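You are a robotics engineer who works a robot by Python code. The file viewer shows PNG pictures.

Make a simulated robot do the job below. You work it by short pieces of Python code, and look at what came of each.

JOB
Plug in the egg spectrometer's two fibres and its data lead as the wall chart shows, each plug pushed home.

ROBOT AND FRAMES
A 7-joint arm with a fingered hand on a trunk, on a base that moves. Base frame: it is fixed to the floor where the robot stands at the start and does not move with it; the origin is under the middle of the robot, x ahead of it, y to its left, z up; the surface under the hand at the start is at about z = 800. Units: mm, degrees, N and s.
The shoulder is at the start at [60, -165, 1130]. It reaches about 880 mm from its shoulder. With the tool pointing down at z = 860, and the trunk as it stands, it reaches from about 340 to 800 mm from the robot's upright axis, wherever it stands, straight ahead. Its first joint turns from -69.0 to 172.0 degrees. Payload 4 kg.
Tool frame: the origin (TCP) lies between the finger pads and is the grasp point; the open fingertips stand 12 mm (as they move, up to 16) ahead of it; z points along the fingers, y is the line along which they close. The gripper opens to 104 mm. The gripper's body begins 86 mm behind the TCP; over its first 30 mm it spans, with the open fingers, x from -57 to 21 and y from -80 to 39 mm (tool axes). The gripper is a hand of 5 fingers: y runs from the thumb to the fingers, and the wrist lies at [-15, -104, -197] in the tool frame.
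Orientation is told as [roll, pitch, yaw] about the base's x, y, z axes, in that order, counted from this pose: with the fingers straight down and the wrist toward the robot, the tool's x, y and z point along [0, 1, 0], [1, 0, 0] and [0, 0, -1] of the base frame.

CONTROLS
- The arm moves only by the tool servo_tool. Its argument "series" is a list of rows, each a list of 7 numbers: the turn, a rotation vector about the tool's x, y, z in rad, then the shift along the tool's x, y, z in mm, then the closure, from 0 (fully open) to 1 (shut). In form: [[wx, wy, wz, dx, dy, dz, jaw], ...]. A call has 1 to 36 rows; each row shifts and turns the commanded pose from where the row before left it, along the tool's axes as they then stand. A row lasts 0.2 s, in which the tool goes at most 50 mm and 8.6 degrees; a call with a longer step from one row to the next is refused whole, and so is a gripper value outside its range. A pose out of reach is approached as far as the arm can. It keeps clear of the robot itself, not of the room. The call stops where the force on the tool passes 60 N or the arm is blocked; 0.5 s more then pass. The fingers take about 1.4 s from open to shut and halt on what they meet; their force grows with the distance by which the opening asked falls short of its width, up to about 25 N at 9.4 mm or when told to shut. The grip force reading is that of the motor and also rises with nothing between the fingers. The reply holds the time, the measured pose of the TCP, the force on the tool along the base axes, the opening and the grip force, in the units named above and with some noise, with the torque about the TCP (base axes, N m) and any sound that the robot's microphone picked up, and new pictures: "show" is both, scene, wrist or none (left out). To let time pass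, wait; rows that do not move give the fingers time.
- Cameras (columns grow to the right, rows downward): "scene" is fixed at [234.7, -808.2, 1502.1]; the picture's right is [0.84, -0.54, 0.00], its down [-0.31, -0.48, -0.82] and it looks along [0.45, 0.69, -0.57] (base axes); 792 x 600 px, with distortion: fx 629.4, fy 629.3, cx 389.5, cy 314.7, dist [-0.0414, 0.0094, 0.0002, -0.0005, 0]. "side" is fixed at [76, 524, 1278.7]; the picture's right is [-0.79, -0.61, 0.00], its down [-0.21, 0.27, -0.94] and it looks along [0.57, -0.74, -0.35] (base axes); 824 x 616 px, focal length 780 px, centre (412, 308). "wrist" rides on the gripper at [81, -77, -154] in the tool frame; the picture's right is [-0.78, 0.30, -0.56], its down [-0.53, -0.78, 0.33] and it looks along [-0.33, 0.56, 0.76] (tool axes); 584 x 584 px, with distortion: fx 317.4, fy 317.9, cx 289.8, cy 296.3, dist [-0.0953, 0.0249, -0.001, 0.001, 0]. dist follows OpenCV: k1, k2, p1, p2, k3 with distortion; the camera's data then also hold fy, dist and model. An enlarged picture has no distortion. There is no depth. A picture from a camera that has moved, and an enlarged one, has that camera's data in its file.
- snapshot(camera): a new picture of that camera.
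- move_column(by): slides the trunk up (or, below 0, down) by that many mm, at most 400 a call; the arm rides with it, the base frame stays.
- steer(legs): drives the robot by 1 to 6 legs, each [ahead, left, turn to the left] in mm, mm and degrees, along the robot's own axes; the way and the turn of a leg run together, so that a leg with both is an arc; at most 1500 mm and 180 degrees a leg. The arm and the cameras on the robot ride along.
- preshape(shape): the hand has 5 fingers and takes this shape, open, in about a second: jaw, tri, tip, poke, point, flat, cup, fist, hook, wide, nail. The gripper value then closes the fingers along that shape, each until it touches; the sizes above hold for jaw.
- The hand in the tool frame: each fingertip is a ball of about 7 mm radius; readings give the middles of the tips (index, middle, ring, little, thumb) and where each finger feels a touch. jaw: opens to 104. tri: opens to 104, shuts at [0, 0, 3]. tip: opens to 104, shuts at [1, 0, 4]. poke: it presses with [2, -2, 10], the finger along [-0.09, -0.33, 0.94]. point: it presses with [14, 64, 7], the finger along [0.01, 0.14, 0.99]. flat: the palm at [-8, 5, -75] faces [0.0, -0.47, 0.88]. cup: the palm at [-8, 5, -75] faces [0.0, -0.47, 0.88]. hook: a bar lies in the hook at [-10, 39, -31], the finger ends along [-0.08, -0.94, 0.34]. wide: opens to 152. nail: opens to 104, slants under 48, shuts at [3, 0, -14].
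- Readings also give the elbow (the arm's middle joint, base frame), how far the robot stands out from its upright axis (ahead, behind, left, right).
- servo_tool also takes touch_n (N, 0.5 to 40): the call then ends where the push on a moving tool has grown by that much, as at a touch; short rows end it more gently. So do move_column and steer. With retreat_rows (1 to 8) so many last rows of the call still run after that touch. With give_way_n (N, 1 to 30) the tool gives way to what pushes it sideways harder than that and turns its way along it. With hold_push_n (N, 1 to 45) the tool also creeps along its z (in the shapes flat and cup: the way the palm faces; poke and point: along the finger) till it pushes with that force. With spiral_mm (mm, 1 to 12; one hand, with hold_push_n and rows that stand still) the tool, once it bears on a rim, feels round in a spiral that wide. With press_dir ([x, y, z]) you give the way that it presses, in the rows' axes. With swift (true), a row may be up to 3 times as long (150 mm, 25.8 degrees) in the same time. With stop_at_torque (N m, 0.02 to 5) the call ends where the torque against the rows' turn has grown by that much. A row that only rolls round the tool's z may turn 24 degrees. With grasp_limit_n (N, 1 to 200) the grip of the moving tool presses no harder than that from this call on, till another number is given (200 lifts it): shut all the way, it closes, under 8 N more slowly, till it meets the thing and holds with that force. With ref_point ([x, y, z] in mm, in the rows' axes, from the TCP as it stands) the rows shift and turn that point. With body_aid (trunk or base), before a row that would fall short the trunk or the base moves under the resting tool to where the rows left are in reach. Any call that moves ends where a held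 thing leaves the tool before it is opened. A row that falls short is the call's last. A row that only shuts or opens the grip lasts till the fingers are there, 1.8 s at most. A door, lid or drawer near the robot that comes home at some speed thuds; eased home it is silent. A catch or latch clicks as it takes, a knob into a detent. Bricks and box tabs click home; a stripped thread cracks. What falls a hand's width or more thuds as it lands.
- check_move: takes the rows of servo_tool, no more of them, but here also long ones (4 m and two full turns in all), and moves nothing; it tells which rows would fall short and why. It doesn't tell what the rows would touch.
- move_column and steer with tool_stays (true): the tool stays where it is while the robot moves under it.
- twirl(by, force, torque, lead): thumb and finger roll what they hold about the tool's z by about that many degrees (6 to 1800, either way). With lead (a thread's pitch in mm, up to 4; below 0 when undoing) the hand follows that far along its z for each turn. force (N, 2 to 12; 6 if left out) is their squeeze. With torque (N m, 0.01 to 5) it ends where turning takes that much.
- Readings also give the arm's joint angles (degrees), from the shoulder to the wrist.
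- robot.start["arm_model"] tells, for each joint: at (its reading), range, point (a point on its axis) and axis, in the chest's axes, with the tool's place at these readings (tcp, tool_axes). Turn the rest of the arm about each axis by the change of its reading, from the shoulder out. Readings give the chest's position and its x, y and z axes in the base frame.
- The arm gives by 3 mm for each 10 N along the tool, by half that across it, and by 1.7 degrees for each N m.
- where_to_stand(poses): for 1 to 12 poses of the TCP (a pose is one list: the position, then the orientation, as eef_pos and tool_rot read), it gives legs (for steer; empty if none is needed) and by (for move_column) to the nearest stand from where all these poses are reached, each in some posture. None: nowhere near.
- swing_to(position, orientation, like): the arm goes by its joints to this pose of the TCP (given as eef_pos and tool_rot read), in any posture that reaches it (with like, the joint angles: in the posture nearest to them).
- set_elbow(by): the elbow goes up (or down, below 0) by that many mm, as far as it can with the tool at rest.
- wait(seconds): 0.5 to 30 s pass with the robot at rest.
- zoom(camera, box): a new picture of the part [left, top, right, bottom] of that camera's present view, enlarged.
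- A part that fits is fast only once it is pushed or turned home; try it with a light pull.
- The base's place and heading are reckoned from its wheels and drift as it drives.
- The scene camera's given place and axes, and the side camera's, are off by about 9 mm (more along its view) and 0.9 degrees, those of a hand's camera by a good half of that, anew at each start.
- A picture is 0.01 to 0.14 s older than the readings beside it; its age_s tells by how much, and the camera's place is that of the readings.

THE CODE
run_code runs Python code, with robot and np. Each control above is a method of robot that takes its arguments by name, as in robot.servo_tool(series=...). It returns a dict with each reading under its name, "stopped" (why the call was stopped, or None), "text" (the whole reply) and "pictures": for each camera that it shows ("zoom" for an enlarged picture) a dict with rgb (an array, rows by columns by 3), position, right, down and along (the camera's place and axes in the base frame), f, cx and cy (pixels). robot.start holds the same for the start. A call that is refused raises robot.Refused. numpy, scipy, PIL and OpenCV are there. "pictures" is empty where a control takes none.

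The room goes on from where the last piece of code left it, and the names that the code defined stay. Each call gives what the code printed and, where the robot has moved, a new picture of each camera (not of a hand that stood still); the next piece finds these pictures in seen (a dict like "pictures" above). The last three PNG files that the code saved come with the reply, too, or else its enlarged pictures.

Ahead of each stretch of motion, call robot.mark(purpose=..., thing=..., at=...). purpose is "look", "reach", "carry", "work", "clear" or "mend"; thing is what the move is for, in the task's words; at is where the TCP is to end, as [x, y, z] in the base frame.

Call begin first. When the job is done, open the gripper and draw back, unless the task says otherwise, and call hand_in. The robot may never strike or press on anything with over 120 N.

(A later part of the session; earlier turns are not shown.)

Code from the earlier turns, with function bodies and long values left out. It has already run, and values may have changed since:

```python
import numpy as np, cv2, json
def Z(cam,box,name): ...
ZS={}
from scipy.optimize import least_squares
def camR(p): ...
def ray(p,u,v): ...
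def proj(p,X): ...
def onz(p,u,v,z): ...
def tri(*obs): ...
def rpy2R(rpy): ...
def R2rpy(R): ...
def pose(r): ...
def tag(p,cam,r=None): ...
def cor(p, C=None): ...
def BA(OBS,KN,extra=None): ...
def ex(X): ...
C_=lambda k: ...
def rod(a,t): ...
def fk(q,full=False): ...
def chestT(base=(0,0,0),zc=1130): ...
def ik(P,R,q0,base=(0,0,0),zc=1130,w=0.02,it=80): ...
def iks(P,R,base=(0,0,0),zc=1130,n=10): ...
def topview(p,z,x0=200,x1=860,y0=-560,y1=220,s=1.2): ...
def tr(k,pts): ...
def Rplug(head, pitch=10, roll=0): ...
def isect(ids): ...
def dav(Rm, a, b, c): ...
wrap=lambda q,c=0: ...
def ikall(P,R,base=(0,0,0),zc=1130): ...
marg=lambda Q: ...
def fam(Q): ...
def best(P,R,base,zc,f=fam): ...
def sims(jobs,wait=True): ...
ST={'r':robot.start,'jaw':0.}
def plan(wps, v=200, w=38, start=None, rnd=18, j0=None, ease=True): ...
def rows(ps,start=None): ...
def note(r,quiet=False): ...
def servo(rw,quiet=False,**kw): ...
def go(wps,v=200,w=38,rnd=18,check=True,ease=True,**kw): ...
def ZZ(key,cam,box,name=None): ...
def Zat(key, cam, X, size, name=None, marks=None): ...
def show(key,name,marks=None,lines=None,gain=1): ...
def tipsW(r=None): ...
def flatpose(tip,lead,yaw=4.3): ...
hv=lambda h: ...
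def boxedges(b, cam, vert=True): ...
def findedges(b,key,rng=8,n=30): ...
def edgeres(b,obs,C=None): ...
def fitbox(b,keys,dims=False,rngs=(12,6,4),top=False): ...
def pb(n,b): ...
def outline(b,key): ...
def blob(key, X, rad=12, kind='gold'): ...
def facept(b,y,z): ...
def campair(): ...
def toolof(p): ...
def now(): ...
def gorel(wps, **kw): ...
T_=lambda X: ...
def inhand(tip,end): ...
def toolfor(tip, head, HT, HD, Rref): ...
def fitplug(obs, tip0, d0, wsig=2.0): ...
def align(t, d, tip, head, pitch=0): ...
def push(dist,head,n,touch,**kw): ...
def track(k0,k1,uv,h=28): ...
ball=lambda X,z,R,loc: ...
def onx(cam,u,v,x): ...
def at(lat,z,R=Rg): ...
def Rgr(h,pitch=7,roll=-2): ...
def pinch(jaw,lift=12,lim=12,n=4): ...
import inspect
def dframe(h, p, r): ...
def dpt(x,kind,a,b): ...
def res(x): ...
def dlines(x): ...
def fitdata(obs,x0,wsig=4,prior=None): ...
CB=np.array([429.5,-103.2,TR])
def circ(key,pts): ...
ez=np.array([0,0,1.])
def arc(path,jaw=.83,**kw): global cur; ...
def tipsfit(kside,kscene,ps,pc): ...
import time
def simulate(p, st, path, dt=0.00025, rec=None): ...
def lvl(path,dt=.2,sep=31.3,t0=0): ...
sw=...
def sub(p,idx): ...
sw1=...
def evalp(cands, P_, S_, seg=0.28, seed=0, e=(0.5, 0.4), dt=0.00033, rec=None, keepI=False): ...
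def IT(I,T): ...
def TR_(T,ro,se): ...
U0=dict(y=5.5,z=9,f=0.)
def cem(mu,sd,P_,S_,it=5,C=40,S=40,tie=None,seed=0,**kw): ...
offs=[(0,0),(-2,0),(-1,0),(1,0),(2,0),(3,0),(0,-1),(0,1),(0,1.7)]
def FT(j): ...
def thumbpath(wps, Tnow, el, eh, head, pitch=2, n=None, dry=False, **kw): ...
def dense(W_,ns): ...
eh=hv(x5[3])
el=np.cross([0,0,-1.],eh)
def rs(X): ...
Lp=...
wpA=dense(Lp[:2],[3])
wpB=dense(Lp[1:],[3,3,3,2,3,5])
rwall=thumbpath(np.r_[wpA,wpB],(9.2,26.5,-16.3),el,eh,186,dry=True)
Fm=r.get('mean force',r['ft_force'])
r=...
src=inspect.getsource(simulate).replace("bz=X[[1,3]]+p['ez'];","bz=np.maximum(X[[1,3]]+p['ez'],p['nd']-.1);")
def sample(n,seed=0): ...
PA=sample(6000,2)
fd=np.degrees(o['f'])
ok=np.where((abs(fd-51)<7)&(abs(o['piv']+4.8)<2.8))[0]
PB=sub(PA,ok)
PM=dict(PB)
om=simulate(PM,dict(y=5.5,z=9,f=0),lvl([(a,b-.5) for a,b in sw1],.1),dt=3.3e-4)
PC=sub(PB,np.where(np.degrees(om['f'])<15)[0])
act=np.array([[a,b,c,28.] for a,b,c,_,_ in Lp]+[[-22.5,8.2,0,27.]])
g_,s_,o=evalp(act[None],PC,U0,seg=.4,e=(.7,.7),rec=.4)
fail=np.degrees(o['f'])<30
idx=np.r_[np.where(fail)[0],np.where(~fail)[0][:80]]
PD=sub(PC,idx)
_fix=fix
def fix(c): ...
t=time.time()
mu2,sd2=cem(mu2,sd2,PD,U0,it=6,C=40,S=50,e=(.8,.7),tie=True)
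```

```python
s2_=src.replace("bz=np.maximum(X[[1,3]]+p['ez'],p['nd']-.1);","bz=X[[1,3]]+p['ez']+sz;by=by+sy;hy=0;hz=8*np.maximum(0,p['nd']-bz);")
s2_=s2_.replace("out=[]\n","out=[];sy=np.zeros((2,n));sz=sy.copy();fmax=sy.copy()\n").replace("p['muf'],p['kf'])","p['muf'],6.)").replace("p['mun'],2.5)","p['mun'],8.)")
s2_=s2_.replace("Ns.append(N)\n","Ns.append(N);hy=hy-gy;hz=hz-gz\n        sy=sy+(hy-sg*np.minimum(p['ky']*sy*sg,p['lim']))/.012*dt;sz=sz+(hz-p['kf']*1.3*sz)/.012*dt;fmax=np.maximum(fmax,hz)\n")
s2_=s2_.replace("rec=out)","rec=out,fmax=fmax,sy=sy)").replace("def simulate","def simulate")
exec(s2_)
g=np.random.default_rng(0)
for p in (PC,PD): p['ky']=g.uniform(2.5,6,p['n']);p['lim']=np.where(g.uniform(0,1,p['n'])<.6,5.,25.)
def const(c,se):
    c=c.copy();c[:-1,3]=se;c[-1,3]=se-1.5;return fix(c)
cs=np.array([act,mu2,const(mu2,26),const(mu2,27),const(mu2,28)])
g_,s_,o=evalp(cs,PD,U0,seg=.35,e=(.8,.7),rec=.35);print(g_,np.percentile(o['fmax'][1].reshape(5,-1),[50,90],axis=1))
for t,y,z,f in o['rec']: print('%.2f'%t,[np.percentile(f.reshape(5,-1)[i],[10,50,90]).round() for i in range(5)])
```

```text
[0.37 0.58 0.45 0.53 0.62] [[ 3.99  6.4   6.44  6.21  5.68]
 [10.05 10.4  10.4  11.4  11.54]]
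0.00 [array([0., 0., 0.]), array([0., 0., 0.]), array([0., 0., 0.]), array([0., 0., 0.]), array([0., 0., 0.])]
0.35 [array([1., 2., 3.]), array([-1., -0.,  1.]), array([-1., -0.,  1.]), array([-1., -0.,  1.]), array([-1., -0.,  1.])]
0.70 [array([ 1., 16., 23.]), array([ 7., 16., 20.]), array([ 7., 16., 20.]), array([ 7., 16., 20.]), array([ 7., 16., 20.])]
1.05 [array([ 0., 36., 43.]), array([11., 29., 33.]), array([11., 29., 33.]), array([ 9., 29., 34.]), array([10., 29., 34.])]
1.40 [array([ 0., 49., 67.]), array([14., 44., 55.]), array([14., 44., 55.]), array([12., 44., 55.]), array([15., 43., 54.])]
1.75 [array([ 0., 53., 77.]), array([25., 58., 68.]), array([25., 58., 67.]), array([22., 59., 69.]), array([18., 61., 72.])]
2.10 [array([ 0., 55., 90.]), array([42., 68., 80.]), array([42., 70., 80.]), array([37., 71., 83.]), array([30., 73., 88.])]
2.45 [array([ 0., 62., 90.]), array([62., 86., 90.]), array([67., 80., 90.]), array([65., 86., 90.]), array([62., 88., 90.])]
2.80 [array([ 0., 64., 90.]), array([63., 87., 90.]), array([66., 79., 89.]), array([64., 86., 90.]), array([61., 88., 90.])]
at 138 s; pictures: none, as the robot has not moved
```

```python
for p in (PC,PD): p['lim']=np.where(g.uniform(0,1,p['n'])<.6,g.uniform(2,3.5,p['n']),25.)
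mu3=np.array([[8.5,27,27,28],[8.5,21.9,26,28],[1.6,22,25,28],[-4,21.7,25,28],[-9,20.8,23,28],[-13,18.8,19,28.5],[-17.5,14.5,10,29],[-21,8.5,-8,29],[-20,9.3,0,26.5]],float)
def fix(c):
    c=c.copy();c[...,2]=np.clip(c[...,2],-15,30);c[...,3]=np.clip(c[...,3],14.5,40)
    a=np.radians(c[...,2]);c[...,1]=np.maximum(c[...,1],7.8+np.maximum(0,c[...,3]*np.sin(a)));return c
sd3=np.tile([1.3,.8,2.5,1.0],(9,1));sd3[0,1]=0;sd3[-1,1:3]=0
t=time.time();mu3,sd3=cem(mu3,sd3,PD,U0,it=6,C=40,S=50,e=(.7,.6),tie=None);print(time.time()-t);print(mu3.round(1))
```

```text
0 mean path 0.82 best 0.98 elite 0.91 avg 0.67
1 mean path 0.80 best 0.92 elite 0.88 avg 0.73
2 mean path 0.94 best 0.98 elite 0.95 avg 0.88
3 mean path 0.96 best 0.98 elite 0.97 avg 0.89
4 mean path 0.96 best 1.00 elite 0.97 avg 0.92
5 mean path 1.00 best 1.00 elite 0.99 avg 0.94
84.12255239486694
[[  7.7  27.   26.6  27.7]
 [  7.2  21.4  25.   28.1]
 [  1.9  20.4  24.6  27.1]
 [ -3.7  21.1  27.1  27.5]
 [ -8.8  19.9  24.9  28.2]
 [-11.7  18.5  20.9  27.8]
 [-15.5  14.4  11.   28.6]
 [-20.9   8.2  -6.4  28.3]
 [-19.1   9.3   0.   26.2]]
at 138 s; pictures: none, as the robot has not moved
```

```python
PATH=np.array([(7.5,27,26),(7.5,21.2,25.5),(1.9,20.7,25),(-3.7,20.8,25.5),(-8.6,19.8,24),(-11.9,18.2,20),(-15.7,14.4,11),(-20.7,8.3,-6),(-19.5,9,0)])
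base=np.c_[PATH,[28]*8+[26]];cs=[]
for dy,dz in offs:
    c=base.copy();c[:,0]+=dy;c[1:7,1]+=dz;cs.append(c)
g_,s_,o=evalp(np.array(cs),PD,U0,seg=.4,e=(.4,.3),rec=.4);print(dict(zip(offs,g_.round(2))),np.percentile(o['fmax'][1].reshape(9,-1)[0],[50,90]))
for t,y,z,f in o['rec']: print('%.2f'%t,np.percentile(f[:PD['n']],[5,50,95]).round(),np.percentile(y[:PD['n']],[5,50,95]).round(1))
obs6=[('k8s','s0',1,1,519,302),('k8s','s0',1,-1,540,282),('k8s','s0',-1,1,515,405),('k8s','s1',1,1,582,323),('k8s','s1',1,-1,601,301),('k8s','s1',-1,1,577,425),
('k8c','s0',1,1,319,336),('k8c','s0',1,-1,333,351),('k8c','s1',1,1,271,360),('k8c','s1',1,-1,284,377),
('k8','s0',1,-1,235,245),('k8','s0',1,1,247,210),('k8','s0',-1,-1,183,275),('k8','s1',1,-1,181,215),('k8','s1',1,1,192,179),('k8','s1',-1,-1,132,247),
('k8','b0',1,1,268,179),('k8','b0',1,-1,245,273),('k8','b1',1,1,472,295),('k8s','b0',1,1,502,293),('k8s','b0',1,-1,545,242),('k8c','b0',1,1,307,305),('k8c','b0',1,-1,345,347)]
x6,w6=fitdata(obs6,np.r_[415,-105,808,186,0,90],wsig=3)
def relplug(x):
    F=dframe(*x[3:6]);eh=hv(x[3]);el=np.cross([0,0,-1.],eh);O=x[:3]+F@[0,-8.9,-5.4];return eh,el,O,np.array([eh,el,ez])
eh,el,O6,Mx=relplug(x6);P,R=now();print('thumb',Mx@(P+R@FT(.865)+[-1.7,2.2,-1.1]-O6),O6)
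```

```text
{(0, 0): np.float64(0.96), (-2, 0): np.float64(0.73), (-1, 0): np.float64(0.9), (1, 0): np.float64(0.97), (2, 0): np.float64(0.92), (3, 0): np.float64(0.89), (0, -1): np.float64(1.0), (0, 1): np.float64(0.84), (0, 1.7): np.float64(0.77)} [6.86 8.7 ]
0.00 [0. 0. 0.] [5.5 5.5 5.5]
0.40 [0. 1. 2.] [5.3 5.5 5.5]
0.80 [ 8. 16. 17.] [2.6 2.7 3.7]
1.20 [24. 32. 33.] [-0.2 -0.   0.9]
1.60 [39. 47. 64.] [-2.6 -1.8  2. ]
2.00 [51. 64. 71.] [-4.1 -1.  -0. ]
2.40 [67. 76. 82.] [-4.6 -2.8 -1.7]
2.80 [86. 89. 90.] [-7.  -5.9 -4.4]
3.20 [85. 88. 90.] [-6.8 -5.8 -4.4]
shoulder [ 415.53 -105.55  807.96] head,pitch,roll [186.65   0.34  91.22] +- [0.09 0.14 0.1  0.63 0.52 0.78] wrist shift [ 0.37 -3.54  1.94] rms 0.89 max 2.9
thumb [-16.31  -8.38   9.72] [ 416.13 -111.1   799.17]
at 138 s; pictures: none, as the robot has not moved
```

```python
wp=dense([(-8.4,8.4,0,.865,-16.3),(-7.3,13,0,.865,-16.3),(-7.5,22,6,.865,-16.5),(-6,28.5,17,.865,-16.7),(1,30.5,25,.865,-17),(7.5,29.5,26,.865,-17)],[1,2,2,2,2])
robot.mark(purpose='mend',thing='data lead plug (thumb on its top again, to roll it flat)',at=[432.,-92.,825.])
r=thumbpath(wp,(-8.4,8.4,-16.3),el,eh,186,grasp_limit_n=2.5);print(r['fingertips'])
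Zat('k9','wrist',O6+[8,10,14],120,'w.png')
Zat('k9s','side',O6+[8,6,16],80,'d.png')
Zat('k9c','scene',O6+[12,10,16],70,'s.png')
```

```text
t 140.0 stop: None pos [432.6, -91.0, 825.3] rot [1.9, 25.1, 96.0] F [-0.4, -0.6, 0.0] open 14.7 grip 0.1 q [85.1, 25.6, -118.0, 76.0, -75.2, 53.0, 128.8] zc 1247.2
    joints allow a turn about the tool's z of: [20.0, -90.0]
[[0.0, 13.8, 3.6], [-8.9, -4.0, -47.2], [-24.2, -6.3, -55.0], [-36.4, -8.4, -61.2], [0.5, -14.8, 2.9]]
at 140 s; pictures: scene, wrist, side, w.png, d.png, s.png
```

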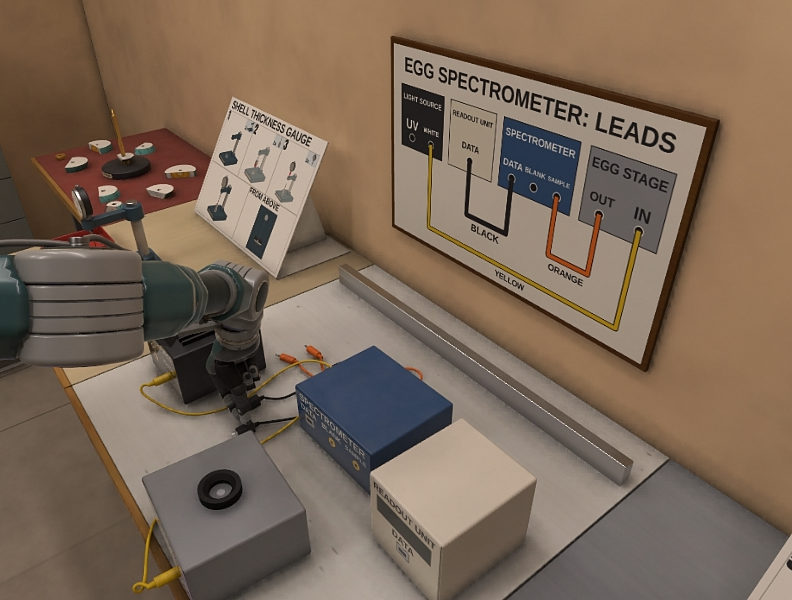

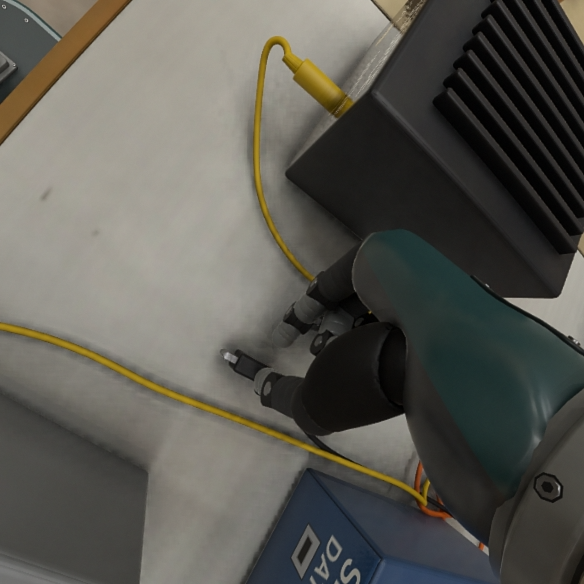

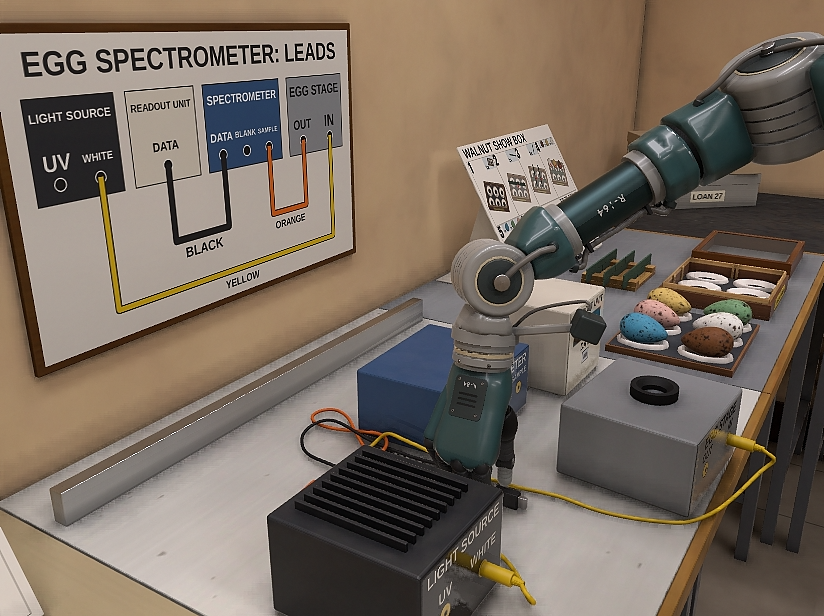

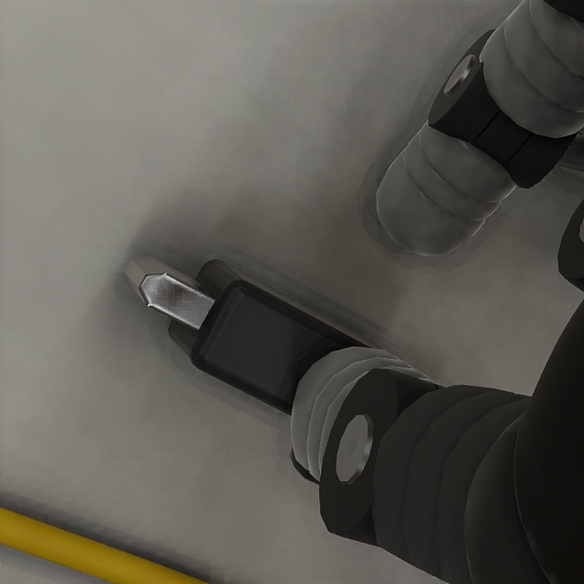

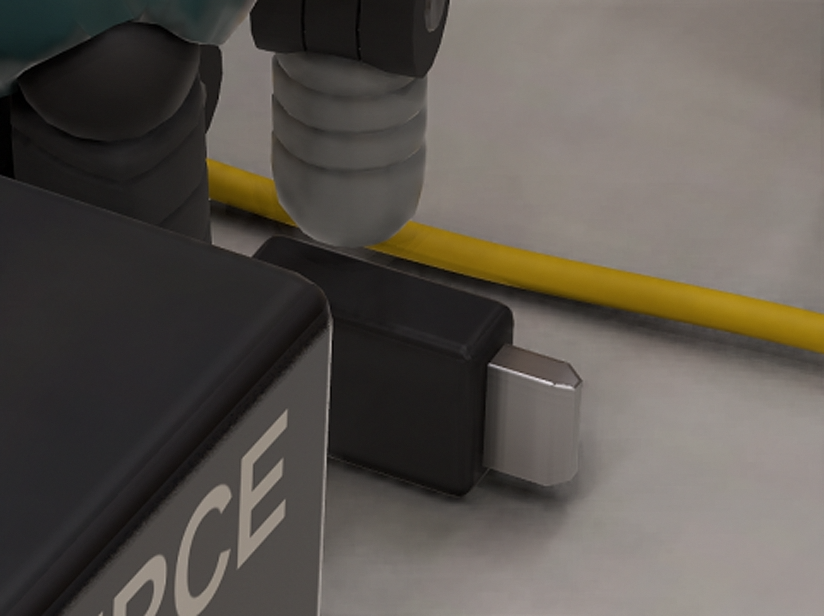

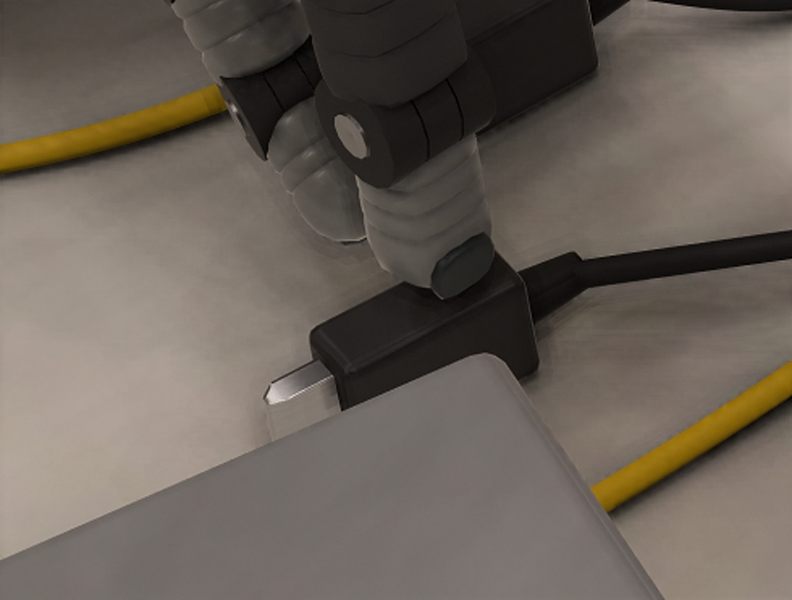

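```python
obs7=[('k9s','s0',1,1,488,363),('k9s','s0',1,-1,507,343),('k9s','s0',-1,1,484,465),('k9s','s1',1,1,552,383),('k9s','s1',1,-1,570,362),('k9s','s1',-1,1,547,487),
('k9c','s0',1,1,319,359),('k9c','s0',1,-1,333,375),('k9c','s1',1,1,272,384),('k9c','s1',1,-1,285,400),
('k9','s0',1,-1,199,331),('k9','s0',1,1,215,301),('k9','s1',1,-1,149,305),('k9','s1',1,1,165,273),
('k9','b0',1,1,238,276),('k9','b0',1,-1,189,363),('k9s','b0',1,1,470,353),('k9s','b0',1,-1,514,303),('k9c','b0',1,1,307,329),('k9c','b0',1,-1,346,371)]
x7,w7=fitdata(obs7,x6,wsig=3)
eh,el,O7,Mx=relplug(x7);P,R=now();Tt=P+R@FT(.865);print('thumb by readings',Mx@(Tt+[-1.7,2.2,-1.1]-O7))
cc=circ('k9c',[(366,235),(375,258),(390,275),(412,286),(430,290),(491,232)]);cw=circ('k9',[(291,425),(293,395),(308,367),(330,352),(355,346)]);cs_=circ('k9s',[(274,185),(285,215),(310,238),(345,247),(380,241),(408,222),(422,190)]);print(cc,cw,cs_)
def rs(X): return np.r_[(proj(cor(ZS['k9c']),X)[0]-cc[0])/4,(proj(cor(ZS['k9']),X+w7)[0]-cw[0])/4,(proj(cor(ZS['k9s']),X)[0]-cs_[0])/3]
s_=least_squares(rs,Tt);print('thumb by pictures',Mx@(s_.x-O7),s_.fun,s_.x-Tt)
```

```text
shoulder [ 415.51 -105.57  807.94] head,pitch,roll [186.04   1.02  89.69] +- [0.1  0.17 0.1  0.95 0.74 1.28] wrist shift [-0.5  -4.6   2.12] rms 0.68 max 1.6
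thumb by readings [-16.68   5.66  30.07]
(array([428.71, 226.2 ]), np.float64(62.75499534281852)) (array([357.39, 413.26]), np.float64(67.28629963203913)) (array([348.67, 172.02]), np.float64(76.14378394581772))
thumb by pictures [-17.79   4.84  30.55] [-0.32  0.39 -0.24 -0.1  -0.38 -0.25] [-0.51  1.51 -0.62]
at 140 s; pictures: none, as the robot has not moved
```

```python
A_=-17.3
LP=np.array([(5.1,29.8,26,.865,A_),(8.3,26.5,26,.865,A_)]+[(a+.3,b-(.7 if 1<=i<=6 else 0),c,.865,A_) for i,(a,b,c) in enumerate(PATH)][1:])
wp=dense(LP,[1,2,2,2,2,2,3,4,2])
rwall=thumbpath(wp,(5.1,29.8,A_),el,eh,186,dry=True)
robot.mark(purpose='work',thing='data lead plug (roll it flat)',at=[433.,-117.,813.])
r=servo(rwall[:7]);print(r['fingertips'][0],r['fingertips'][4],wp[6])
Zat('ka','wrist',O7+[8,0,12],110,'w.png')
Zat('kas','side',O7+[8,0,14],80,'d.png')
Zat('kac','scene',O7+[12,4,14],70,'s.png')
```

```text
t 141.8 stop: None pos [433.7, -96.6, 821.5] rot [2.0, 24.3, 96.0] F [-0.5, 0.3, 7.3] open 15.3 grip 0.0 q [84.0, 26.4, -117.4, 75.2, -74.7, 52.5, 126.9] zc 1248.6
    touch: [-, -, -, -, [0.1, -11.8, 6.9]] | joints allow a turn about the tool's z of: [20.0, -80.0]
[0.0, 13.8, 3.6] [0.5, -14.8, 2.9] [ -3.4   20.1   25.5    0.86 -17.3 ]
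at 142 s; pictures: scene, wrist, side, w.png, d.png, s.png
```

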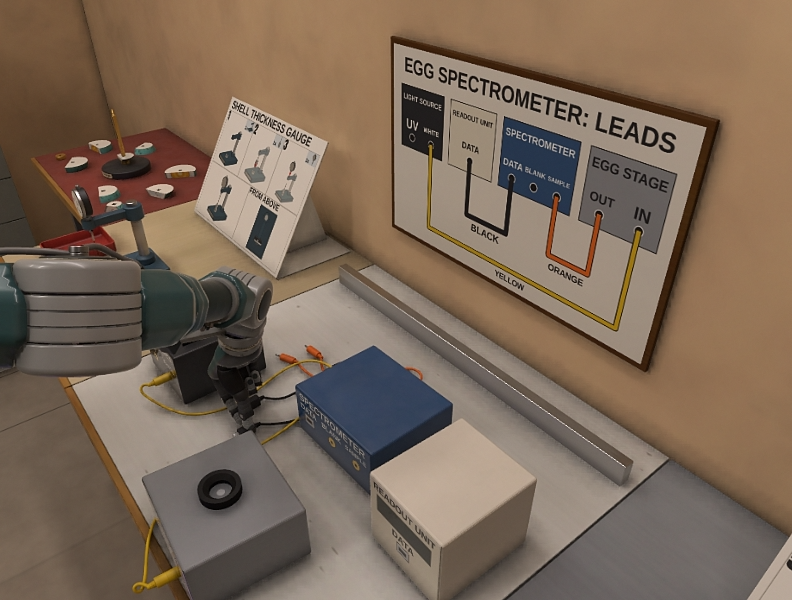

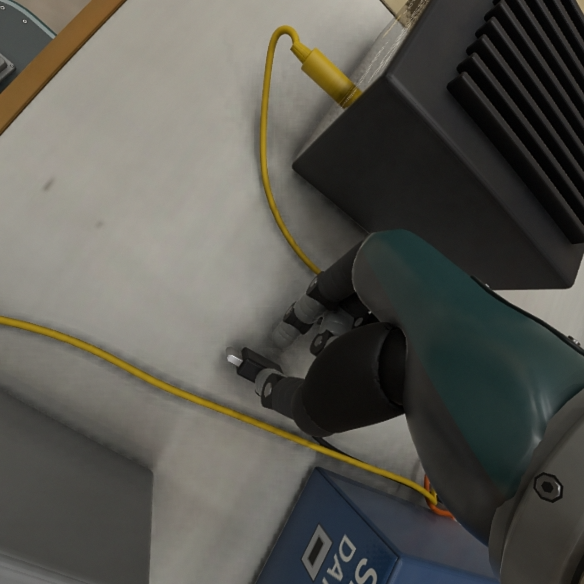

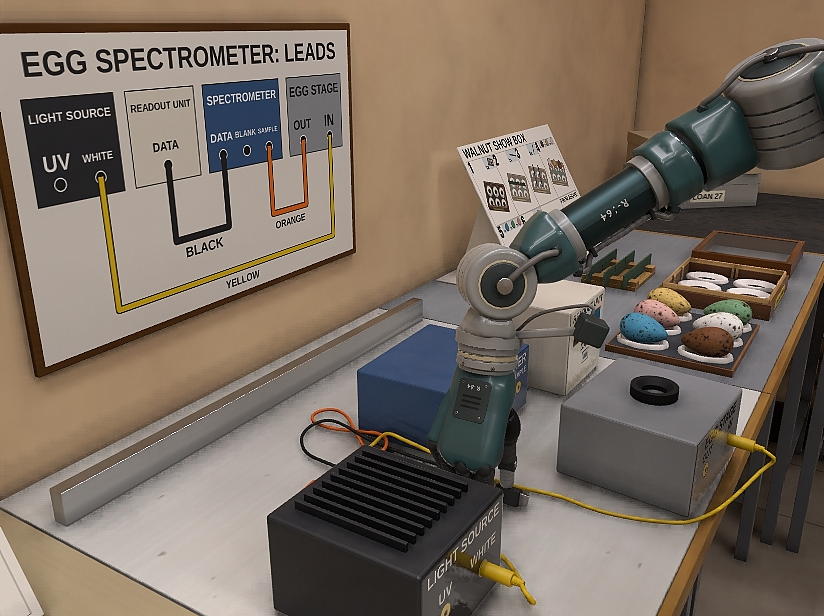

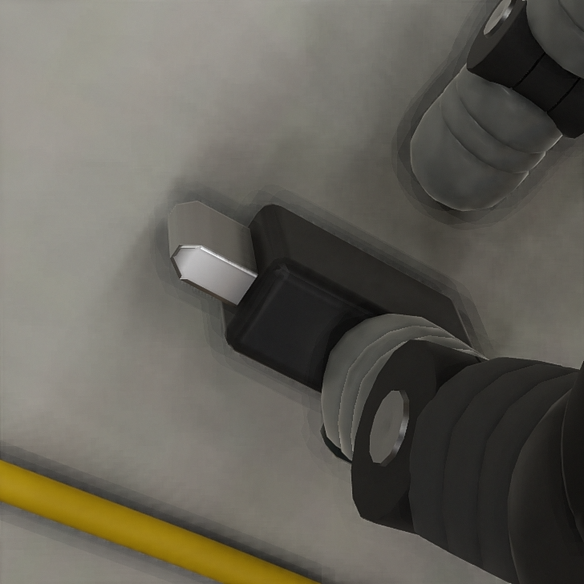

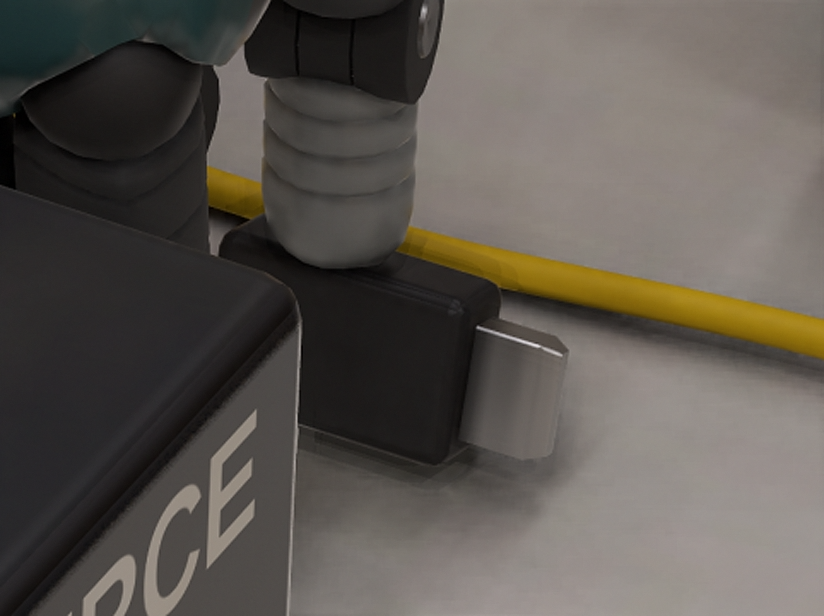

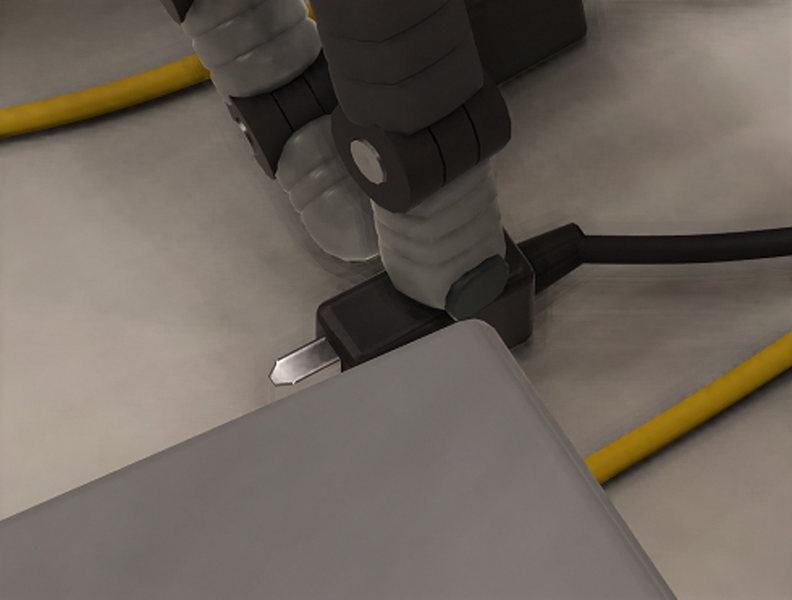

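```python
obs8=[('kas','s0',1,1,477,326),('kas','s0',1,-1,496,317),('kas','s0',-1,1,458,438),('kas','s1',1,1,541,347),('kas','s1',1,-1,559,338),('kas','s1',-1,1,521,459),
('kac','s0',1,1,325,337),('kac','s0',1,-1,340,359),('kac','s1',1,1,277,360),('kac','s1',1,-1,292,384),
('ka','s0',1,-1,237,306),('ka','s0',1,1,258,274),('ka','s0',-1,1,250,227),('ka','s1',1,-1,182,279),('ka','s1',1,1,201,246),('ka','s1',-1,1,197,201),
('ka','b0',1,1,282,259),('ka','b0',1,-1,224,346),('ka','b0',-1,1,268,200),('kas','b0',1,1,458,308),('kas','b0',-1,1,434,468)]
x8,w8=fitdata(obs8,np.r_[x7[:5],65],wsig=3)
eh8,el8,O8,M8=relplug(x8);P,R=now();Tt=P+R@FT(.865);print('pivot moved',Mx@(O8-O7),'thumb by readings',M8@(Tt+[-1.1,1.8,-.8]-O8))
cw=circ('ka',[(321,398),(324,365),(340,338),(362,321),(390,315)]);cs_=circ('kas',[(265,210),(275,238),(300,260),(335,269),(370,263),(398,245),(411,215)]);print(cw,cs_)
def rs(X): return np.r_[(proj(cor(ZS['ka']),X+w8)[0]-cw[0])/4,(proj(cor(ZS['kas']),X)[0]-cs_[0])/3]
s_=least_squares(rs,Tt);print('thumb by pictures',M8@(s_.x-O8),s_.fun,s_.x-Tt,'in plug axes',dframe(*x8[3:6]).T@(s_.x-x8[:3]))
show('ka','w.png',marks=[s_.x+w8],lines=[l+w8 for l in dlines(x8)],gain=1.6)
```

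```text
shoulder [ 416.01 -108.71  809.25] head,pitch,roll [185.83   0.23  73.25] +- [0.09 0.15 0.11 0.86 0.69 0.86] wrist shift [ 0.94 -3.62  3.11] rms 0.89 max 2.5
pivot moved [-0.28 -0.43  0.17] thumb by readings [-18.05   1.14  23.65]
(array([392.89, 387.25]), np.float64(72.55030486709944)) (array([338.74, 194.39]), np.float64(76.00318733004443))
thumb by pictures [-17.25  -0.19  24.65] [0.38 0.15 0.25 0.14] [-1.77  0.39  0.2 ] in plug axes [-17.15  14.82   1.54]
at 142 s; pictures: w.png
```

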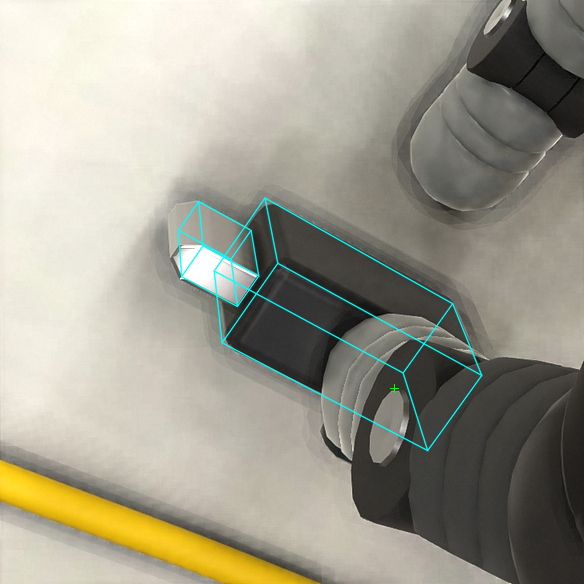

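```python
f0=np.radians(17);U1=dict(y=-9*np.sin(f0)+5.5*np.cos(f0),z=9*np.cos(f0)+5.5*np.sin(f0),f=f0)
PE=sub(PC,np.where(PC['r']>6.2)[0]);print(PE['n'])
rest=np.array([(.3,25.5,25.5,28),(.3,20.3,25.5,28),(-4.9,19.1,24,28),(-8.2,17.5,20,28),(-12,13.7,11,28),(-17,8.3,-6,28),(-15.8,9,0,26)],float)
r2=rest.copy();r2[2:,0]-=3
mu4=np.array([(.3,25.5,25.5,28),(.3,20.3,25.5,28),(-5,20,25.5,28),(-9,19,24.5,28),(-12,17.5,20,28),(-15.5,14,11,28),(-20,8.3,-6,28),(-19,9,0,26)],float)
g_,s_,o=evalp(np.array([rest,r2]),PE,U1,seg=.35,e=(.7,.5));print(g_)
sd4=np.tile([1.5,.9,2.5,0],(8,1));sd4[:2]=0;sd4[-1,1:3]=0
t=time.time();mu4,sd4=cem(mu4,sd4,PE,U1,it=7,C=40,S=50,e=(.9,.6),tie=None);print(time.time()-t);print(mu4.round(1))
```

```text
410
[0.83 0.83]
0 mean path 0.78 best 0.90 elite 0.87 avg 0.78
1 mean path 0.84 best 0.90 elite 0.87 avg 0.77
2 mean path 0.90 best 0.94 elite 0.93 avg 0.83
3 mean path 0.80 best 0.88 elite 0.85 avg 0.77
4 mean path 0.96 best 0.98 elite 0.97 avg 0.89
5 mean path 0.94 best 0.98 elite 0.95 avg 0.91
6 mean path 0.86 best 0.88 elite 0.87 avg 0.84
90.30901646614075
[[  0.3  25.5  25.5  28. ]
 [  0.3  20.3  25.5  28. ]
 [ -4.6  21.7  25.6  28. ]
 [ -9.   21.4  27.8  28. ]
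 [-12.5  17.2  18.5  28. ]
 [-15.   13.8   9.9  28. ]
 [-22.1   8.1  -6.5  28. ]
 [-19.9   9.    0.   26. ]]
at 142 s; pictures: none, as the robot has not moved
```

```python
a4=np.array([(.3,25.5,25.5,28),(.3,20.3,25.5,28),(-4.7,20.5,26,28),(-9,20,26,28),(-12.3,17.2,19,28),(-15,13.8,10,28),(-21,8.2,-6.5,28),(-19.5,9,0,26)],float)
def var(se,dy=0,dz=0,dr=0):
    c=a4.copy();c[3:,3]=se;c[2,3]=(28+se)/2;c[-1,3]=min(se,26);c[3:,0]+=dy;c[2:5,1]+=dz;c[2:4,2]+=dr;c[6:,0]+=(28-se)/2-dy;return fix(c)
vs=[(28,0,0,0),(28,1.5,0,0),(28,-1.5,0,0),(28,0,-1,0),(28,0,1,0),(25,0,0,0),(25,1.5,0,0),(25,0,0,3),(23,1.5,0,3),(28,0,0,3)]
g_,s_,o=evalp(np.array([var(*v) for v in vs]),PE,U1,seg=.4,e=(.8,.5));fd=np.degrees(o['f']).reshape(len(vs),-1)
for v,a,b in zip(vs,g_,fd): print(v,'good %.2f caught %.2f'%(a,(b>55).mean()),'muf of lost',np.percentile(PE['muf'][b<55],[50,90]) if (b<55).any() else '')
```

```text
(28, 0, 0, 0) good 0.82 caught 1.00 muf of lost [0.58 0.6 ]
(28, 1.5, 0, 0) good 0.83 caught 1.00 muf of lost [0.6 0.6]
(28, -1.5, 0, 0) good 0.78 caught 1.00 muf of lost [0.58 0.6 ]
(28, 0, -1, 0) good 0.83 caught 1.00 muf of lost 
(28, 0, 1, 0) good 0.84 caught 0.98 muf of lost [0.82 1.28]
(25, 0, 0, 0) good 0.49 caught 1.00 muf of lost 
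(25, 1.5, 0, 0) good 0.65 caught 1.00 muf of lost 
(25, 0, 0, 3) good 0.53 caught 1.00 muf of lost 
(23, 1.5, 0, 3) good 0.48 caught 1.00 muf of lost [0.6 0.6]
(28, 0, 0, 3) good 0.86 caught 0.99 muf of lost [0.71 1.02]
at 142 s; pictures: none, as the robot has not moved
```

```python
A_=-17.3
LP=np.array([(.3,20.1,25.3),(-4.7,20,27),(-8.5,19.5,27),(-11.7,16.7,19),(-14.4,13.2,10),(-21,7.8,-6)]);LP=np.c_[LP,[.865]*6,[A_]*6]
wp=dense(LP,[2,2,3,3,5])
r=thumbpath(wp,(.3,20.1,A_),el,eh,186);print(r['fingertips'][0],r['fingertips'][4])
Zat('kb','wrist',now()[0]+now()[1]@[6,0,6],110,'w.png')
Zat('kbs','side',O7+[8,-6,8],80,'d.png')
Zat('kbc','scene',O7+[12,0,10],70,'s.png')
```

```text
t 145.3 stop: None pos [435.1, -120.9, 815.0] rot [1.9, -6.9, 96.3] F [0.7, -0.8, 4.2] open 15.8 grip 2.2 q [67.6, 38.3, -96.1, 64.3, -48.1, 58.4, 87.6] zc 1248.3
    touch: [[0.6, 10.0, 4.1], -, -, -, [-0.1, -7.9, 3.3]] | joints allow a turn about the tool's z of: [50.0, -330.0]
[0.9, 14.4, 3.7] [-0.4, -13.6, 1.2]
at 145 s; pictures: scene, wrist, side, w.png, d.png, s.png
```

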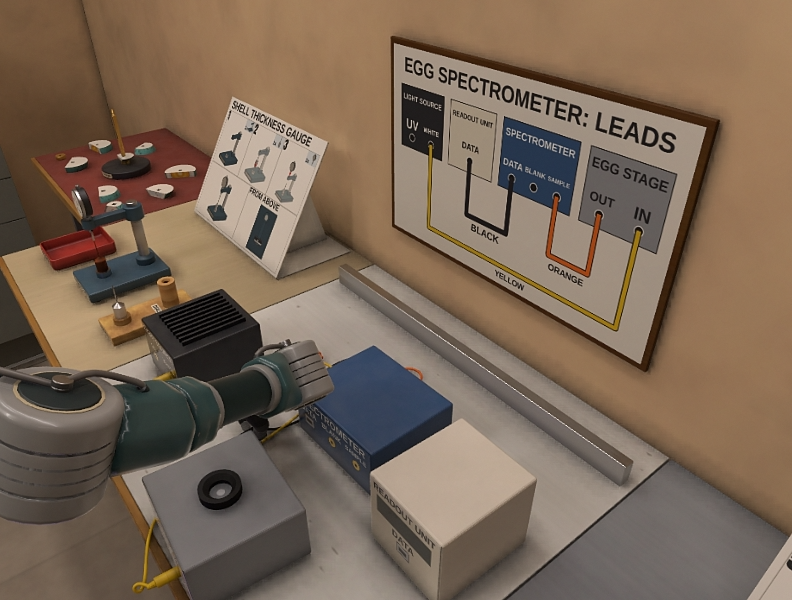

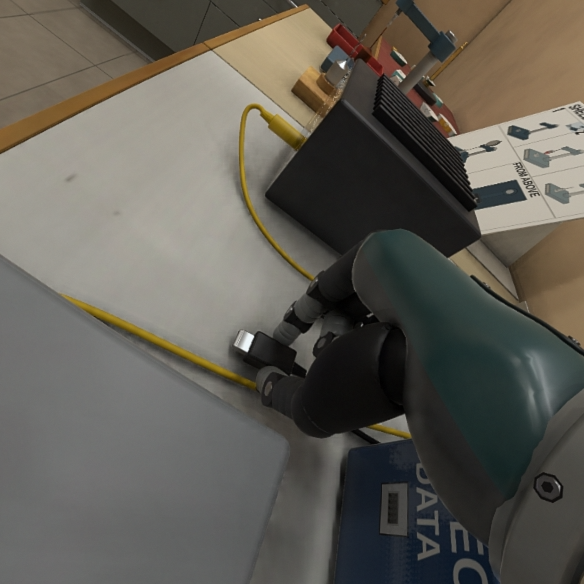

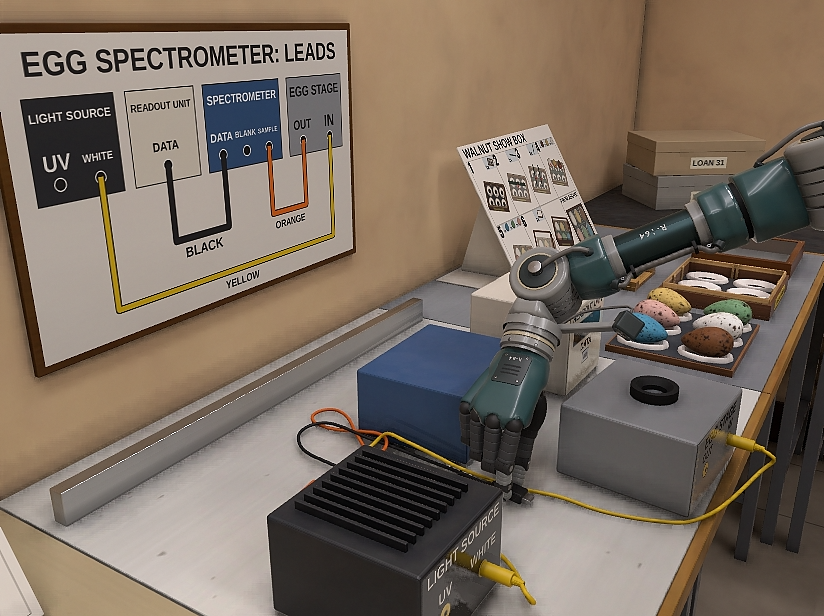

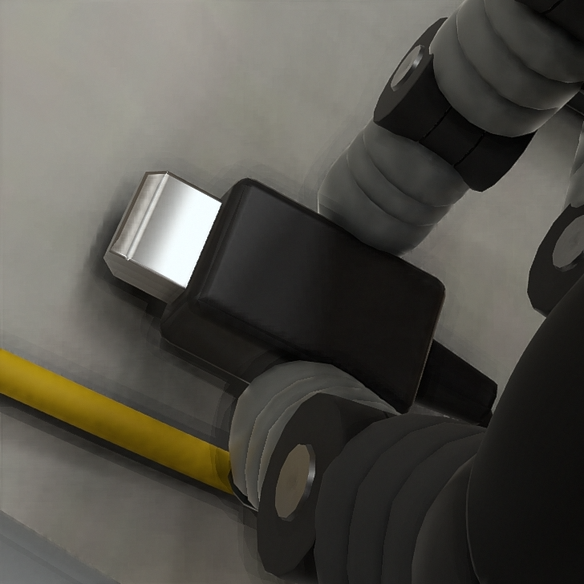

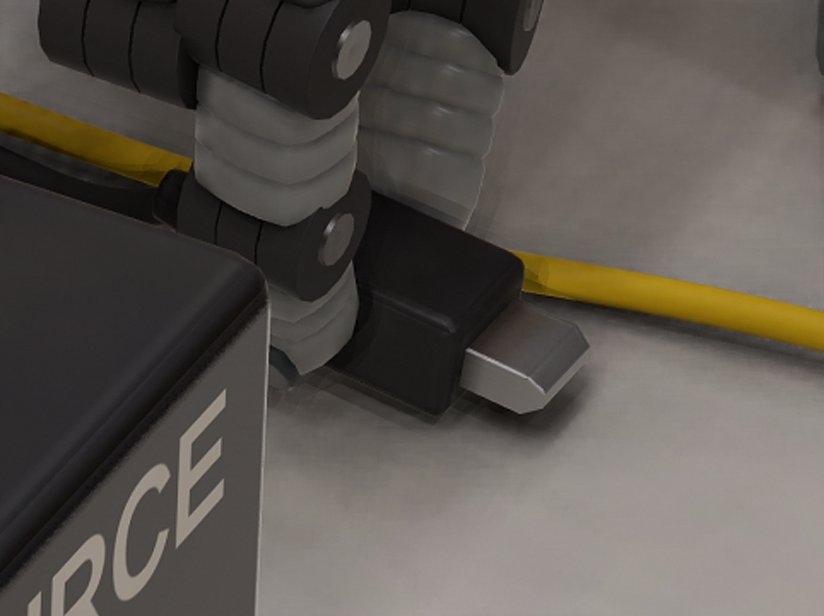

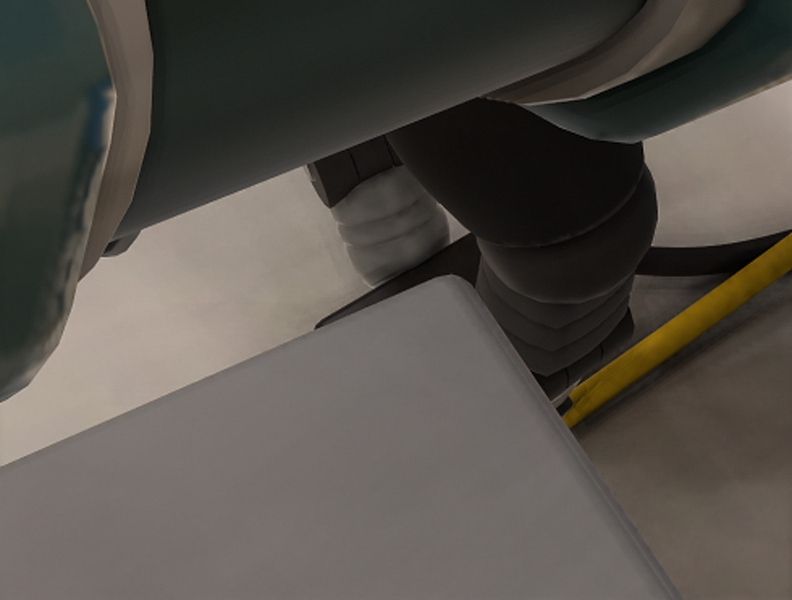

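```python
obs9=[('kbs','s0',-1,1,466,348),('kbs','s0',-1,-1,460,386),('kbs','s1',-1,1,529,377),('kbs','s1',-1,-1,520,414),('kbs','s1',1,1,574,325),('kbs','s0',1,1,521,298),
('kb','s0',1,1,187,288),('kb','s0',-1,1,223,201),('kb','s1',1,1,128,259),('kb','s1',-1,1,168,172),('kb','s0',1,-1,170,304),('kb','s1',1,-1,113,276),
('kb','b0',-1,1,243,174),('kb','b0',1,1,198,298),('kb','b1',-1,1,449,281),('kb','b1',1,1,408,417),('kbs','b0',-1,1,456,332),('kbs','b0',1,1,526,259),('kbs','b0',-1,-1,440,420),('kbc','b0',-1,1,311,326)]
x9,w9=fitdata(obs9,np.r_[416,-120,805,186,0,5],wsig=3)
P,R=now();F9=dframe(*x9[3:6]);off=np.array([-1.4,1.5,-.5])
f=np.array(ST['r']['fingertips'])
for nm,v in (('index',f[0]),('thumb',f[4]),('ti',ST['r']['touch'][0]),('tt',ST['r']['touch'][4])): print(nm,F9.T@(P+R@np.array(v)+off-x9[:3]),(P+R@np.array(v)+off)[2]-798.9)
print('pivot z',(x9[:3]+F9@[-14,-8.9,-5.4])[2],'lead z',(x9[:3]+F9@[-14,8.9,-5.4])[2])
print('in tool',R.T@(x9[:3]+w9-P),R.T@(x9[:3]-off-P))
show('kb','w.png',lines=[l+w9 for l in dlines(x9)],gain=1.6);show('kbs','d.png',lines=dlines(x9),gain=1.6)
```

```text
shoulder [ 416.72 -119.38  805.32] head,pitch,roll [183.86  -6.38  -1.27] +- [0.22 0.4  0.3  0.45 0.79 0.85] wrist shift [-0.17 -3.97  2.82] rms 0.94 max 2.6
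index [-15.61 -13.35   6.5 ] 14.913026934053278
thumb [-17.96  14.69   5.87] 13.934285971054123
ti [-15.96  -9.03   5.61] 13.969512437329058
tt [-17.21   8.82   4.44] 12.55643939553886
pivot z 801.7124767736691 lead z 801.32023445679
in tool [17.83 -1.14  8.58] [15.92  0.84 11.1 ]
at 145 s; pictures: w.png, d.png
```

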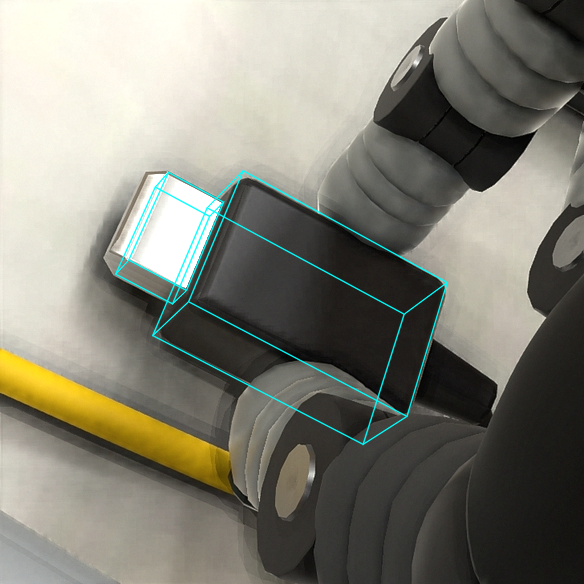

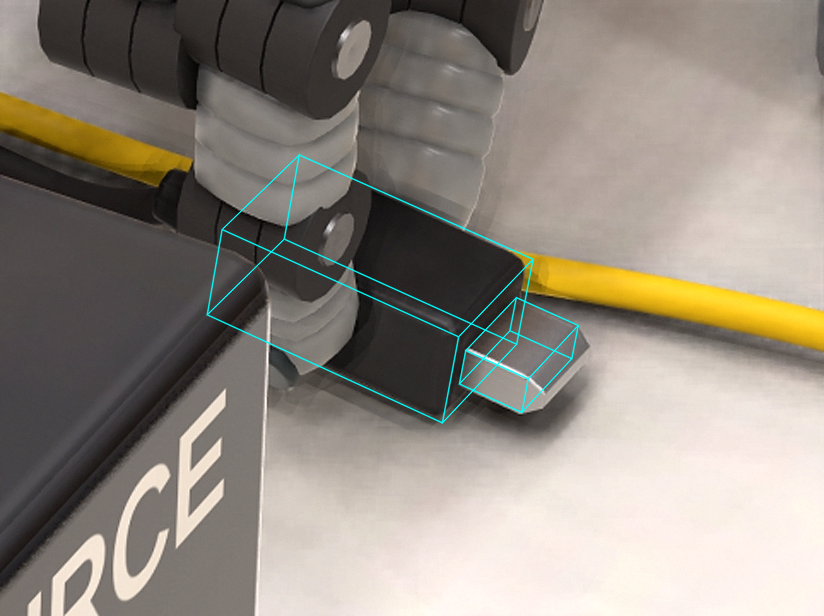

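```python
A_=0
LP=np.array([(0,9.8,-6),(2,13,-5),(11,13,-1.5),(16,10,0),(16,7.5,0)]);LP=np.c_[LP,[.865]*5,[A_]*5]
wp=dense(LP,[1,2,2,1])
robot.mark(purpose='reach',thing='data lead plug (seat the pinch)',at=[433.,-105.,812.])
r=thumbpath(wp,(0,9.8,A_),el,eh,185.5)
r=servo([[0,0,0,0,0,0,.865]]*5,hold_push_n=7);print(r['fingertips'][0],r['fingertips'][4])
Zat('kc','wrist',now()[0]+now()[1]@[6,0,6],110,'w.png')
Zat('kcs','side',O7+[8,8,8],80,'d.png')
Zat('kcc','scene',O7+[12,8,10],70,'s.png')
```

```text
t 146.8 stop: None pos [433.0, -103.5, 811.6] rot [2.2, -0.8, 95.5] F [0.4, -0.5, 5.5] open 15.8 grip 2.7 q [70.9, 36.4, -100.8, 68.5, -54.3, 53.5, 97.0] zc 1248.4
    touch: [[1.3, 12.5, 7.7], -, -, -, [1.3, -13.9, 8.1]] | joints allow a turn about the tool's z of: [40.0, -310.0]
t 148.2 stop: None pos [433.0, -103.5, 811.6] rot [2.0, -0.9, 95.4] F [0.2, -0.9, 7.4] open 15.8 grip 2.7 q [70.9, 36.4, -100.8, 68.4, -54.3, 53.5, 96.9] zc 1248.3
    mean force: [0.12, -0.59, 6.6] | touch: [[1.9, 13.0, 8.7], -, -, -, [1.9, -15.3, 7.4]] | joints allow a turn about the tool's z of: [40.0, -310.0]
[1.2, 13.3, 4.0] [-0.9, -14.5, 3.4]
at 148 s; pictures: scene, wrist, side, w.png, d.png, s.png
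```

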